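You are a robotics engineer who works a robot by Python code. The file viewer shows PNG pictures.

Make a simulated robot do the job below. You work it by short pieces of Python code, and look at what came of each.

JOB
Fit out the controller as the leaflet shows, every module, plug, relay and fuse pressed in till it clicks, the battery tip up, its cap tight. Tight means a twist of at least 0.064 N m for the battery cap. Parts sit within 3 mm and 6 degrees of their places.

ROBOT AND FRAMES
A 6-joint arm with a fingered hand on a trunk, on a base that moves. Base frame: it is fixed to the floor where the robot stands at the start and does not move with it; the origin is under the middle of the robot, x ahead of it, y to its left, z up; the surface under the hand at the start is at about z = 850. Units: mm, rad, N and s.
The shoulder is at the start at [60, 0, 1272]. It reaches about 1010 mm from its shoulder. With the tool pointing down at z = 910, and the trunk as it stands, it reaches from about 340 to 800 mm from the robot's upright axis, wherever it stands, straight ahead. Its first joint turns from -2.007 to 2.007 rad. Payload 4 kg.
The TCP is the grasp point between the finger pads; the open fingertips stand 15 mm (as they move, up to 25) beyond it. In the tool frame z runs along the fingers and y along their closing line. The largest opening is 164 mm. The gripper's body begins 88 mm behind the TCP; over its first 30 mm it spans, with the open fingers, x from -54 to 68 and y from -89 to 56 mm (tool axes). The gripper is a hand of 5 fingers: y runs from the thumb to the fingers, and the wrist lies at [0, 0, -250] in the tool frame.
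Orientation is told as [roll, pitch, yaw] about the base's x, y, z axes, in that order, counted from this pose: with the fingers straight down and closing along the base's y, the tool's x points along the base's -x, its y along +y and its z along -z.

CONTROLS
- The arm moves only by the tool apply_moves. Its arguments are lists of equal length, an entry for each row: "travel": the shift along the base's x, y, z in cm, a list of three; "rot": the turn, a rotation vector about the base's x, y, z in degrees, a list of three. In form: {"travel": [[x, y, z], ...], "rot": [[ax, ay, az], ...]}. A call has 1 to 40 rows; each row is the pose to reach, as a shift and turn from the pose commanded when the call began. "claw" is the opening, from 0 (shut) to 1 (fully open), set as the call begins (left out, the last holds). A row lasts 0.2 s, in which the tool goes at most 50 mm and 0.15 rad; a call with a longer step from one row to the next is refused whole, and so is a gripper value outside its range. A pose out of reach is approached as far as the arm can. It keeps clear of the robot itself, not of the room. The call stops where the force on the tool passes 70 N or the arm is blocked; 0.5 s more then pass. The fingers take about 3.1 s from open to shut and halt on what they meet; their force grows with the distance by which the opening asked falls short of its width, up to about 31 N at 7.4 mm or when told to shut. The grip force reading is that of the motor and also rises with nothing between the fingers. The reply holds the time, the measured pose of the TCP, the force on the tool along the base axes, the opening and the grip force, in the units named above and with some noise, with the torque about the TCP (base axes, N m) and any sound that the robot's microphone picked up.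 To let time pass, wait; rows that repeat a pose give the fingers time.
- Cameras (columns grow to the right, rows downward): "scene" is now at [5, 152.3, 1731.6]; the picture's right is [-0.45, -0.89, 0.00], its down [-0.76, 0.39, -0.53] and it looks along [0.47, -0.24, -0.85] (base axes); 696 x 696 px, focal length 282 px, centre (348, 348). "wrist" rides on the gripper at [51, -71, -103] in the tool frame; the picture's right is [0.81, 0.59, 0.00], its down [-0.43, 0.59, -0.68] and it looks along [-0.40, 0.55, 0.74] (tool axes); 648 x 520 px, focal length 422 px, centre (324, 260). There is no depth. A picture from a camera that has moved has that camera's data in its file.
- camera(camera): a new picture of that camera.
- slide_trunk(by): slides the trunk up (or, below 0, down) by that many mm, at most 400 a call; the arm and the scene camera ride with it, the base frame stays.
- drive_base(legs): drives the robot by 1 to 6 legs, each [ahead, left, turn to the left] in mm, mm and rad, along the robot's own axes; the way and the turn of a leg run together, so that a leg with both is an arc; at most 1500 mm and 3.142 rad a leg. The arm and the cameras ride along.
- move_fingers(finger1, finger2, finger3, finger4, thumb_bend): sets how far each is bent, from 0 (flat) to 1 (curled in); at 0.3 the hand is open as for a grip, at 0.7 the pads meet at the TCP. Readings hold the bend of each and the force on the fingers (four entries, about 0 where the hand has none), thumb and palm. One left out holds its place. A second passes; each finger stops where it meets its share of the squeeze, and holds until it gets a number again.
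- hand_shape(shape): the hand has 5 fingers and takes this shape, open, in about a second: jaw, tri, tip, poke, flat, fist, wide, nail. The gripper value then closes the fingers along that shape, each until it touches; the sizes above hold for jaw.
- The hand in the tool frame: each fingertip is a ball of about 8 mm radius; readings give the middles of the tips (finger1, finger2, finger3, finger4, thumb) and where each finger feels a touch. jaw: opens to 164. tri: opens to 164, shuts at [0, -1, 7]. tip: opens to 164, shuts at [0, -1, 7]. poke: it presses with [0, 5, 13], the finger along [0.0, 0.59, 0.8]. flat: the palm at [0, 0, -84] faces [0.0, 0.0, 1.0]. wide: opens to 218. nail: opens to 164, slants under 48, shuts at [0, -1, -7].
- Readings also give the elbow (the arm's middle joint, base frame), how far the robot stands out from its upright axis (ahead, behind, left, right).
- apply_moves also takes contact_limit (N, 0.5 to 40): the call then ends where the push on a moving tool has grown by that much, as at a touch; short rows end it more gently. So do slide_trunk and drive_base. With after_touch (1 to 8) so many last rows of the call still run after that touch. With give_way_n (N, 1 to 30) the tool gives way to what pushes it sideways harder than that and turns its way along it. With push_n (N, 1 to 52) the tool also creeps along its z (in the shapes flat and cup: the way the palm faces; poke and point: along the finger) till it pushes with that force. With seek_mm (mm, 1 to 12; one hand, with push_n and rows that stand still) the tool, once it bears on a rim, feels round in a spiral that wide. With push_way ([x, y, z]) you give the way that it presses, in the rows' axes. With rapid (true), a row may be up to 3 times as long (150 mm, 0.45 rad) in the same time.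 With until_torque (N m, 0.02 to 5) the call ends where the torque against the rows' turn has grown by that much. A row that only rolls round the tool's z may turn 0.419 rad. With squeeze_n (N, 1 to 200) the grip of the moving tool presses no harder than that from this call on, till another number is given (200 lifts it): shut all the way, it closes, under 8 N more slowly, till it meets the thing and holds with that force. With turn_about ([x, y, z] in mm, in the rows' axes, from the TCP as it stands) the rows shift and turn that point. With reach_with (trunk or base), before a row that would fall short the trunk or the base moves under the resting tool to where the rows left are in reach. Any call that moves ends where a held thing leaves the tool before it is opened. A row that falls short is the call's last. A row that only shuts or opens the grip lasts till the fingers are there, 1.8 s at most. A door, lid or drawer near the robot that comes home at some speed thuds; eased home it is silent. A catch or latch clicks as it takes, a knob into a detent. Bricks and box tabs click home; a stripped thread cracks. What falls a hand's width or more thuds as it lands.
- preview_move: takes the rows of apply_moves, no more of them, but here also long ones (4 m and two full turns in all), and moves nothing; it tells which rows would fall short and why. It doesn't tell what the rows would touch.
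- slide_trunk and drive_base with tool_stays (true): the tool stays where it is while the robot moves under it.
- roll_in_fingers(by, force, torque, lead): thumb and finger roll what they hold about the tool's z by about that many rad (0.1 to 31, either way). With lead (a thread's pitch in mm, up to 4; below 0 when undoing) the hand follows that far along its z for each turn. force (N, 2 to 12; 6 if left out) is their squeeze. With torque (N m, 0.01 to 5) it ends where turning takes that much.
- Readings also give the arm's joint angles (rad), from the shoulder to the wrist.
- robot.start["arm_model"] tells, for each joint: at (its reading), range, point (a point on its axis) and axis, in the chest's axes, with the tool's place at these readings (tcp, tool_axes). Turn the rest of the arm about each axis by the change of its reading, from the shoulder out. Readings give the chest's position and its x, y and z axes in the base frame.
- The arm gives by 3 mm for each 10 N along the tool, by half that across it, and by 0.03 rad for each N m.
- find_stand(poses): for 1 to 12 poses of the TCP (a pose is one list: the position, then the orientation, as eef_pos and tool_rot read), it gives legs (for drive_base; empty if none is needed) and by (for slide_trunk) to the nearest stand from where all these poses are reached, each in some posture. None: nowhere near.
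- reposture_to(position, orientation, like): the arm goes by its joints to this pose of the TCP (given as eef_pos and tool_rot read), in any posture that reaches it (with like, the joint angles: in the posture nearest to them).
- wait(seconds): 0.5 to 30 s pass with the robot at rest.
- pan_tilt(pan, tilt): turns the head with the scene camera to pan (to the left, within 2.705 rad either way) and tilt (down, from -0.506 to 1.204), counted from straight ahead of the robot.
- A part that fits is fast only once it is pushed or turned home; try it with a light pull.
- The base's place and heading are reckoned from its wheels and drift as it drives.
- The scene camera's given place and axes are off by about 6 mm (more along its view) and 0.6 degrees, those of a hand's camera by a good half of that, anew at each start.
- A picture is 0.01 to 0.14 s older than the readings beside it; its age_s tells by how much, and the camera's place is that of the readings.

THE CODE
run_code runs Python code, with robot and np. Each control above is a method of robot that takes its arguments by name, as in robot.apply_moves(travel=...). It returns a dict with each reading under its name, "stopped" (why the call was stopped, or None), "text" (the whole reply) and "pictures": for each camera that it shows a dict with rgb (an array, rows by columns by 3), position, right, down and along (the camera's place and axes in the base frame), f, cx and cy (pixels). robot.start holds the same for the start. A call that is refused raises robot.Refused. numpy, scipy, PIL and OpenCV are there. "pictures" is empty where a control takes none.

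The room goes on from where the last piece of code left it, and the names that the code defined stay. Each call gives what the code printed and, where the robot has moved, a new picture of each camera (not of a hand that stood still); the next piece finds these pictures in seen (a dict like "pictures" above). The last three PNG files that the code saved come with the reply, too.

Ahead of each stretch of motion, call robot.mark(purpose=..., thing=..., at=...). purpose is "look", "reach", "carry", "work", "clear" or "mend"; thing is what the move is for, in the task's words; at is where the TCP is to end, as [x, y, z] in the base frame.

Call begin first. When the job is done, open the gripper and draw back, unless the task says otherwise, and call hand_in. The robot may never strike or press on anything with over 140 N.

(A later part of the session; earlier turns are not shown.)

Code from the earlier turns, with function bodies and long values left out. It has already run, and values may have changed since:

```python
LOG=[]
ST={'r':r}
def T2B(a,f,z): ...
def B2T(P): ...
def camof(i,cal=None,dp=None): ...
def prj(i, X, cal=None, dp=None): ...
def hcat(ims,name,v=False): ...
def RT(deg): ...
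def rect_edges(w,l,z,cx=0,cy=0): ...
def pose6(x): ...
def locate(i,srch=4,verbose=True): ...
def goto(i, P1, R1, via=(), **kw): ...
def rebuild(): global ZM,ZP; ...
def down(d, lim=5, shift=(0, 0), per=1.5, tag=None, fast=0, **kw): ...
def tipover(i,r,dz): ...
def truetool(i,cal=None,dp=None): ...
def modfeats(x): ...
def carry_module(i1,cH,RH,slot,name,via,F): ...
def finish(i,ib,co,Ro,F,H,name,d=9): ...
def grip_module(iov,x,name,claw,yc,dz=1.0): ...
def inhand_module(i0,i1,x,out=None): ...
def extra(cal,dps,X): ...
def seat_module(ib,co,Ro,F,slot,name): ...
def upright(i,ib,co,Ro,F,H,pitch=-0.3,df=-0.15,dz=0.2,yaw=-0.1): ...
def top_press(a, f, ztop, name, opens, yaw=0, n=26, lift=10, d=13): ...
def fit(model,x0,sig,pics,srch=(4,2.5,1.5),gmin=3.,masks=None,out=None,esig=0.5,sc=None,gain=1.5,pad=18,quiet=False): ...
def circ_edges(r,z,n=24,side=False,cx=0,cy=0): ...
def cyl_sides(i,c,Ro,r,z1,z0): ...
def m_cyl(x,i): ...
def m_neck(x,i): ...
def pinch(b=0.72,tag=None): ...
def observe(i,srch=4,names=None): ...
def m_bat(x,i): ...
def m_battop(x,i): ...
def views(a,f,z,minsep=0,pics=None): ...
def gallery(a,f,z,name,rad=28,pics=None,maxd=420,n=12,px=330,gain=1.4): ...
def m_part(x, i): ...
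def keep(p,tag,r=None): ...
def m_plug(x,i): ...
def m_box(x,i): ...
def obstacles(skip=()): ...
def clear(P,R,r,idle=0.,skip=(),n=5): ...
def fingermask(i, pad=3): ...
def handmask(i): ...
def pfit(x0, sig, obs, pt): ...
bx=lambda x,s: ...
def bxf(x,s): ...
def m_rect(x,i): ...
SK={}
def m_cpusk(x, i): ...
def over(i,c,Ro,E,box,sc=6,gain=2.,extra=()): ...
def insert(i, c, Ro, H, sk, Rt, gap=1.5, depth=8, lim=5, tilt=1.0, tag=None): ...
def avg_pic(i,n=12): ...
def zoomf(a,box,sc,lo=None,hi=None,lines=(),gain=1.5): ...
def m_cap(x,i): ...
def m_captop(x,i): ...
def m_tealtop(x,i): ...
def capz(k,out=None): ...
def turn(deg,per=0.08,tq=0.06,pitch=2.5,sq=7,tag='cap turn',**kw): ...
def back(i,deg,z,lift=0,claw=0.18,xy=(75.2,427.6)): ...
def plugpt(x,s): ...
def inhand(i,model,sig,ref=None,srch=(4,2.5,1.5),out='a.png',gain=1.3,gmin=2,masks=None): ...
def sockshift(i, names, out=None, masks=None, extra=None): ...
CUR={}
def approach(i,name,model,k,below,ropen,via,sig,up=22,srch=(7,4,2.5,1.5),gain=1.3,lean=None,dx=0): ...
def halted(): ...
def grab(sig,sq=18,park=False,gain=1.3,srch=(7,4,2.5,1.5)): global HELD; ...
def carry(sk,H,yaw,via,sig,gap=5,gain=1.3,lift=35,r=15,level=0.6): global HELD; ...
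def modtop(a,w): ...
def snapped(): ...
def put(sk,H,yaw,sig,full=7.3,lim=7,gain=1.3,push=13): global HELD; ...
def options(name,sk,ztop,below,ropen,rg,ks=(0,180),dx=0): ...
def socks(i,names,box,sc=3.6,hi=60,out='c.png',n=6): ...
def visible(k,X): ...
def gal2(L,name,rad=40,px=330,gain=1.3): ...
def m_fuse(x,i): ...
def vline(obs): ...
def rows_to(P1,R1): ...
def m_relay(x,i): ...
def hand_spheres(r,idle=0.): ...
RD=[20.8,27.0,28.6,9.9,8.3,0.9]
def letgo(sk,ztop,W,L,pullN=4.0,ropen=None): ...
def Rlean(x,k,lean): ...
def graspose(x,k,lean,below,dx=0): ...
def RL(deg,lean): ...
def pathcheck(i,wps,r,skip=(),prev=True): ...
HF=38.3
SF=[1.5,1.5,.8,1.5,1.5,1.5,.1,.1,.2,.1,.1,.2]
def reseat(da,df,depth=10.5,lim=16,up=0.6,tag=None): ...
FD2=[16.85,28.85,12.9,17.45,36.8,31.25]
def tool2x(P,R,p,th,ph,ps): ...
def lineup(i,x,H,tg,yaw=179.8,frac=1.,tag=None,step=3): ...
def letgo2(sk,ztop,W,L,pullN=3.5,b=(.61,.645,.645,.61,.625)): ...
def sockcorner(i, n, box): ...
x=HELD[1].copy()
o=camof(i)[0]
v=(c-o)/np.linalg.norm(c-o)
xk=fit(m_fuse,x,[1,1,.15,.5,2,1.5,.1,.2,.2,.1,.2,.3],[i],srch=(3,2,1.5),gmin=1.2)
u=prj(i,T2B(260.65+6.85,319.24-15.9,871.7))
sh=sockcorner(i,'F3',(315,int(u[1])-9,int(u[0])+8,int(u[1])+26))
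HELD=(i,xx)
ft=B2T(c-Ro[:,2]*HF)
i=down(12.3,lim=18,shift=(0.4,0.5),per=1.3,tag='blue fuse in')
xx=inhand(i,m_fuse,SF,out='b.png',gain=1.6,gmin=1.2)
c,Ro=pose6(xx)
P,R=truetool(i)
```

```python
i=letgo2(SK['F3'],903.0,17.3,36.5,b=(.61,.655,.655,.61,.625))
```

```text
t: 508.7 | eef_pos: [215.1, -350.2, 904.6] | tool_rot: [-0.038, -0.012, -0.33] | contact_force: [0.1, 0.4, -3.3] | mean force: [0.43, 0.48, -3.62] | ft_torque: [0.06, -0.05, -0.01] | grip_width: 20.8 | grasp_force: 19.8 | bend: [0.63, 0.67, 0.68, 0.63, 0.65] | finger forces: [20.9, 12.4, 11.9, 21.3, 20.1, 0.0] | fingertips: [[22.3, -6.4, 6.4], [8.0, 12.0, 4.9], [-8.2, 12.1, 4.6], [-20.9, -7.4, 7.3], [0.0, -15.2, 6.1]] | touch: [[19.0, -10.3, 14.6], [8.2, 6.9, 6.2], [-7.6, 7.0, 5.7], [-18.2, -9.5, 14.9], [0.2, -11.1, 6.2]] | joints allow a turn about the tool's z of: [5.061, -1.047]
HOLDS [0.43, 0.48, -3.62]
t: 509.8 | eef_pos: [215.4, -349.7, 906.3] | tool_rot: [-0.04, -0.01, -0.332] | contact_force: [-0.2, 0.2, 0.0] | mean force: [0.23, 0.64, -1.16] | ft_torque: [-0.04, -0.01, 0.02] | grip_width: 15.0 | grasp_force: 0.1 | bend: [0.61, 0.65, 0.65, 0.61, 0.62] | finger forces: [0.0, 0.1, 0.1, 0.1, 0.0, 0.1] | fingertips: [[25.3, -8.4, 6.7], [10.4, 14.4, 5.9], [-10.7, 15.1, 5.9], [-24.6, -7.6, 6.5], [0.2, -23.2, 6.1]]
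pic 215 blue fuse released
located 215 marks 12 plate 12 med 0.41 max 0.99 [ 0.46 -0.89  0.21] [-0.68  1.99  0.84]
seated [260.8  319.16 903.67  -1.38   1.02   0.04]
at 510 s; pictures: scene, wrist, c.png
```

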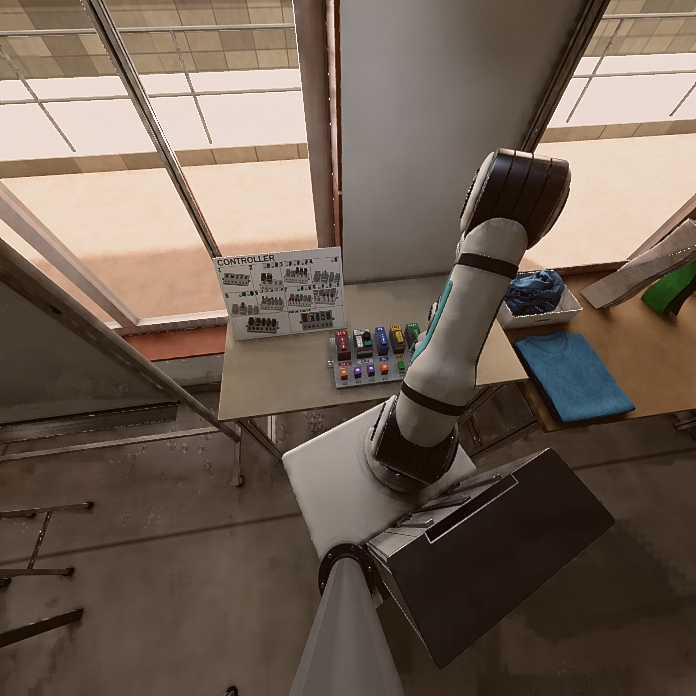

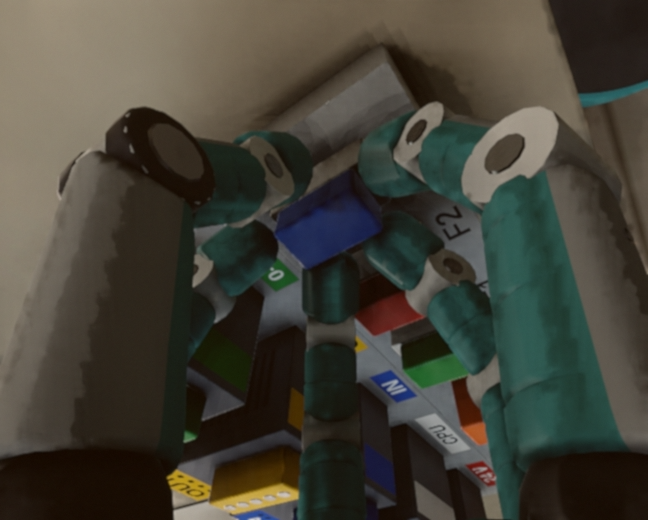

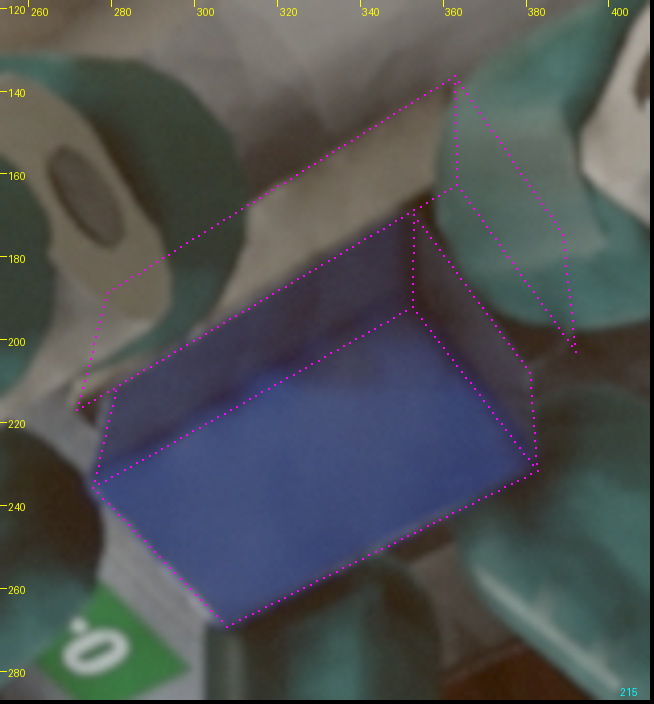

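```python
P,R=truetool(215)
Pend=T2B(420,300,1070)
robot.mark(purpose='clear',thing='controller',at=[float(v) for v in Pend])
j=goto(215,T2B(290,312,995),RT(0),via=[(P+[0,0,14],R),(P+[0,0,42],RT(0))],tag='risen');locate(j)
i=goto(j,Pend,RT(8),tag='clear',step=14,claw=1.0);locate(i)
hcat([zoomf(avg_pic(i,6),(130,120,560,520),2.6,hi=190)],'a.png')
ims=[robot.camera(camera='scene')['pictures']['scene']['rgb'].astype(float) for k in range(6)]
from PIL import Image
A=np.mean(ims,0).clip(0,255).astype(np.uint8);Image.fromarray(A[235:405,200:450]).resize((1500,1020),Image.BICUBIC).save('b.png')
```

```text
t: 511.0 | eef_pos: [198.9, -378.0, 996.6] | tool_rot: [-0.002, -0.005, -0.338] | contact_force: [-0.4, 0.5, -0.4] | ft_torque: [0.0, -0.03, -0.01] | grip_width: 14.7 | grasp_force: 0.1 | bend: [0.61, 0.65, 0.65, 0.61, 0.62] | finger forces: [0.1, 0.0, 0.0, 0.0, 0.0, 0.1] | fingertips: [[25.1, -7.6, 6.4], [10.4, 14.4, 5.9], [-10.7, 15.1, 5.9], [-24.6, -7.6, 6.5], [0.2, -23.2, 6.1]] | joints allow a turn about the tool's z of: [5.236, -0.698]
pic 216 risen
located 216 marks 15 plate 12 med 0.19 max 3.12 [0.17 0.31 0.51] [ 0.2   0.93 -0.3 ]
t: 513.7 | eef_pos: [143.3, -495.8, 1068.7] | tool_rot: [0.004, -0.005, -0.201] | contact_force: [-0.2, -0.4, -0.4] | ft_torque: [0.02, -0.03, -0.01] | grip_width: 163.8 | grasp_force: 0.0 | bend: [0.3, 0.3, 0.3, 0.3, 0.3] | finger forces: [0.1, 0.0, 0.0, 0.0, 0.1, 0.1] | fingertips: [[85.9, -28.1, 6.9], [52.6, 72.9, 6.9], [-53.2, 73.1, 7.3], [-85.8, -27.8, 6.7], [-0.4, -89.6, 6.9]] | joints allow a turn about the tool's z of: [5.585, -0.349]
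pic 217 clear
located 217 marks 23 plate 15 med 0.28 max 4.43 [0.04 0.07 0.03] [-0.1   0.11 -0.92]
at 514 s; pictures: scene, wrist, a.png, b.png
```

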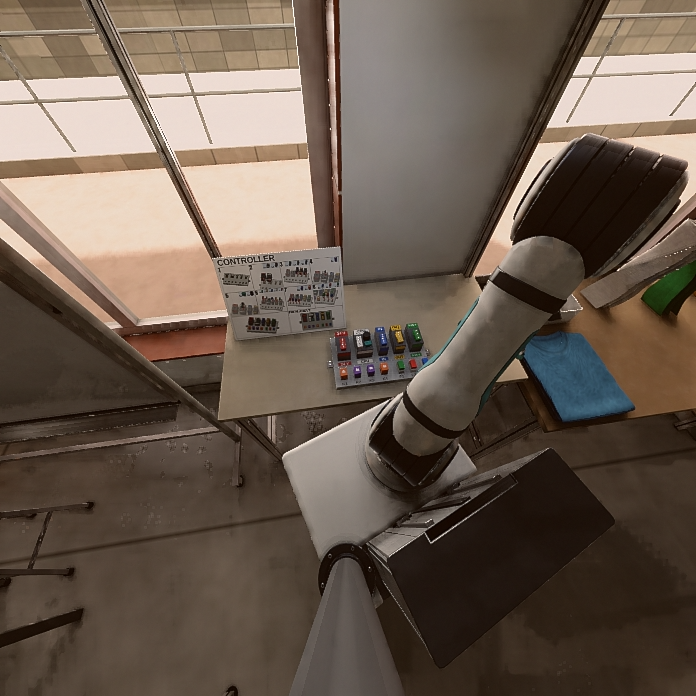

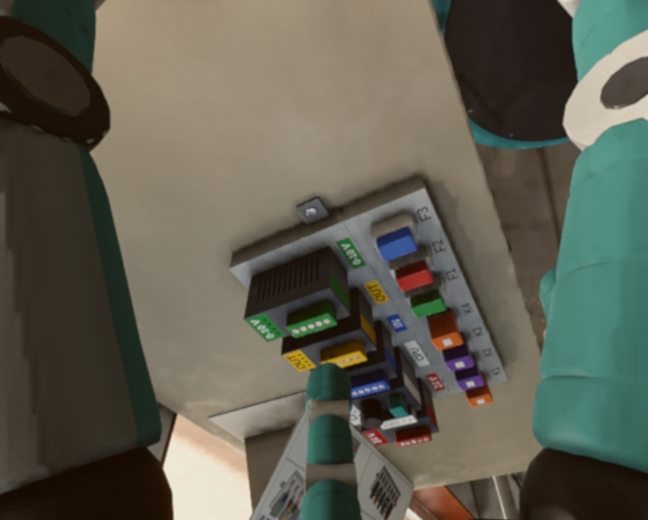

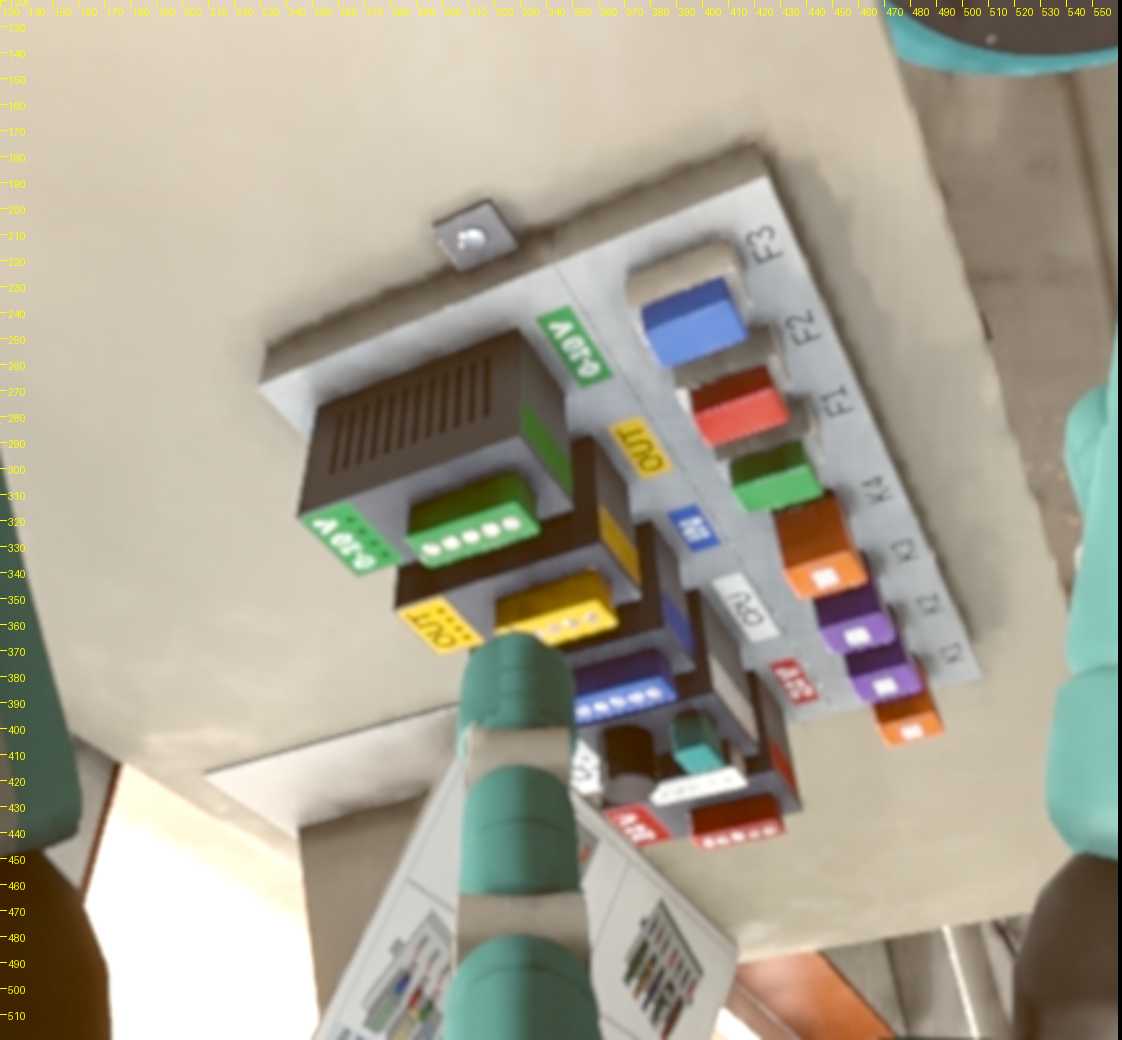

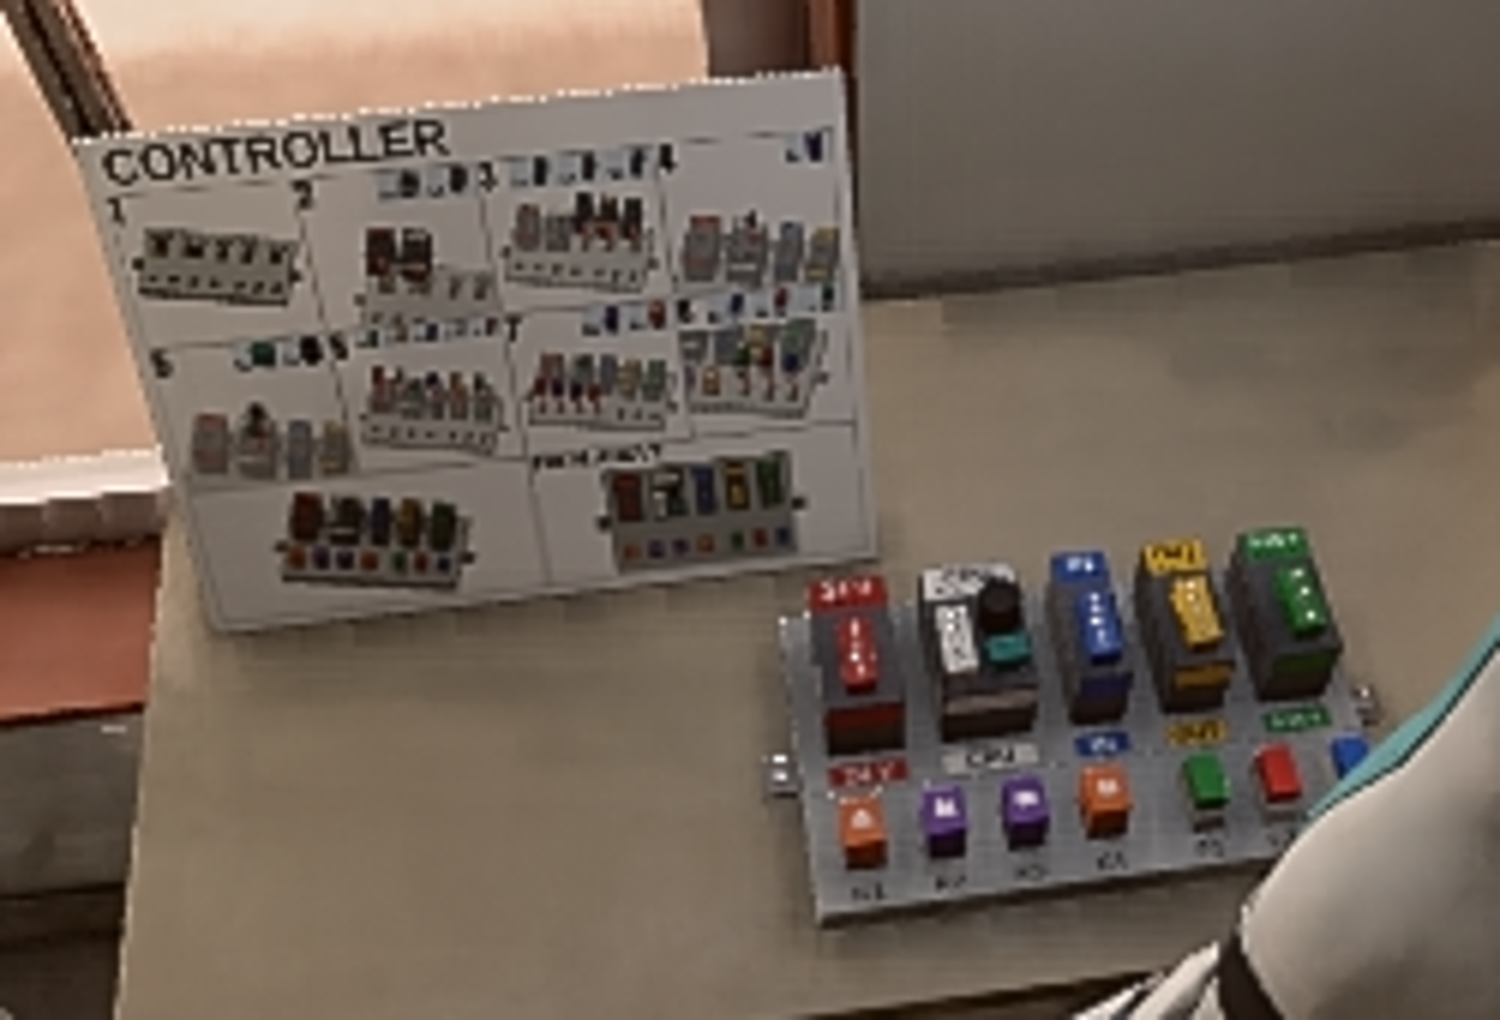

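```python
for k in ('K1','K2','K3','K4'):
    s=SK[k];x=fit(m_relay,[s[0],s[1],905.8,0,0,-.2,*RD],[.3,.3,2,1,1,1.5]+[.01]*6,[216,217],srch=(2.5,1.5),gmin=2,quiet=True);print(k,np.round(x[:2]-s[:2],1),np.round(x[2:6],1))
for k in ('F1','F2','F3'):
    s=SK[k];x=fit(m_fuse,[s[0],s[1],903,0,0,-.2,*FD2],[.5,.5,2,1,1,1.5]+[.01]*6,[216,217],srch=(2.5,1.5),gmin=2,quiet=True);print(k,np.round(x[:2]-s[:2],1),np.round(x[2:6],1))
O=obstacles(())
ims=[]
for i in (216,217):
    L=[]
    for n,(a,f,z,yaw,W,Ln) in O.items():
        if n in('plate','table','wall') or not Ln or 'fuse' in n: continue
        c,Ro=pose6([a,f,z,0,0,yaw]);L+=[[prj(i,c+Ro@e[0]),prj(i,c+Ro@e[1])] for e in rect_edges(W,Ln,0)]
    box=(150,170,560,520)
    ims.append(zoomf(LOG[i]['rgb'].astype(float),box,1.9,hi=190,lines=L))
hcat(ims,'a.png');print({n:np.round(v,1).tolist() for n,v in O.items()})
```

```text
K1 [-0.  -0.2] [904.4   0.    0.2  -0.6]
K2 [ 0.  -0.2] [904.   -0.3   0.1  -0.1]
K3 [-0.  -0.2] [905.3   0.1   0.8  -0.6]
K4 [-0.  -0.2] [903.9  -0.   -0.3   0.3]
F1 [-0.   0.2] [903.7  -0.1   0.4   0.1]
F2 [-0.1 -0.5] [903.6   0.7   0.6  -0.6]
F3 [ 0.7 -0.4] [903.    0.2   1.5  -0.5]
Traceback (most recent call last):
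  File "code218", line 14, in <module>
    hcat(ims,'a.png');print({n:np.round(v,1).tolist() for n,v in O.items()})
                               ~~~~~~~~^^^^^
TypeError: unsupported operand type(s) for *: 'NoneType' and 'float'
at 514 s; pictures: a.png
```

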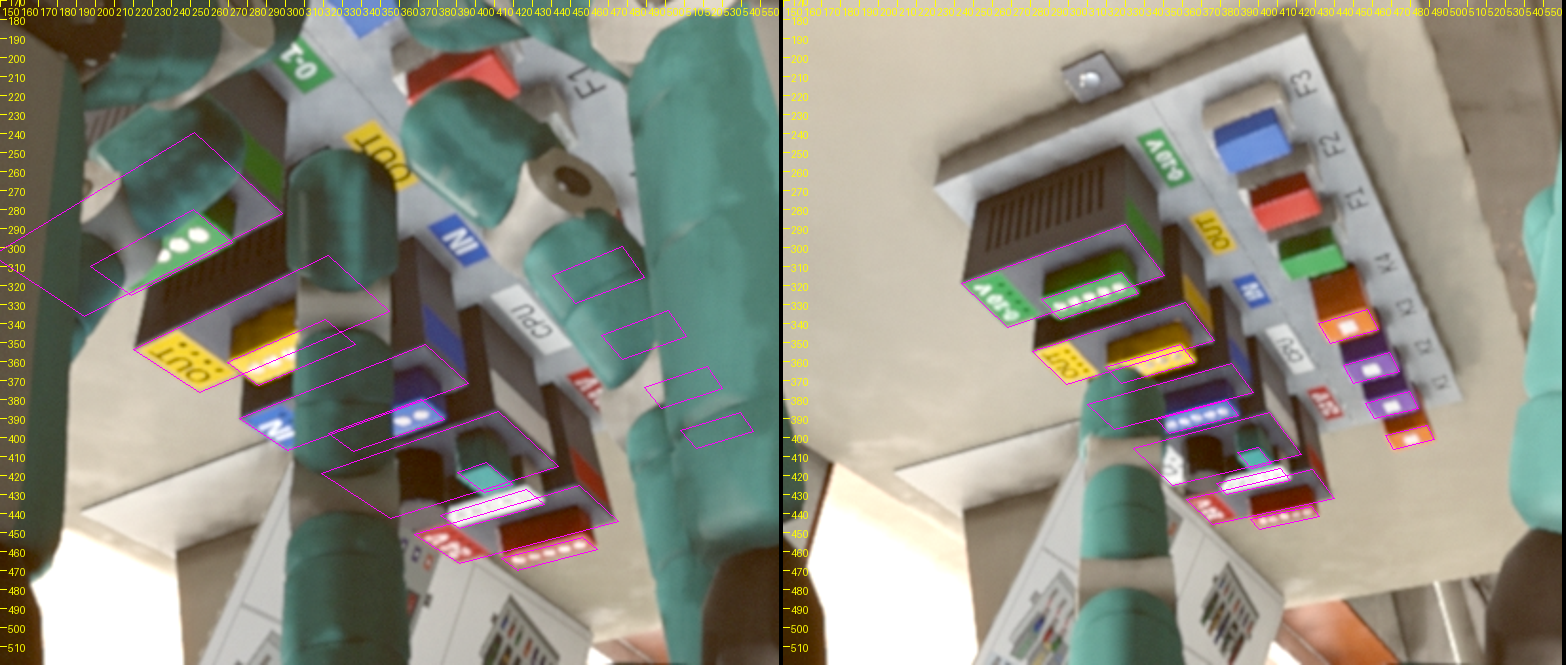

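Request:
hand_in()

```text
Handed in.
```

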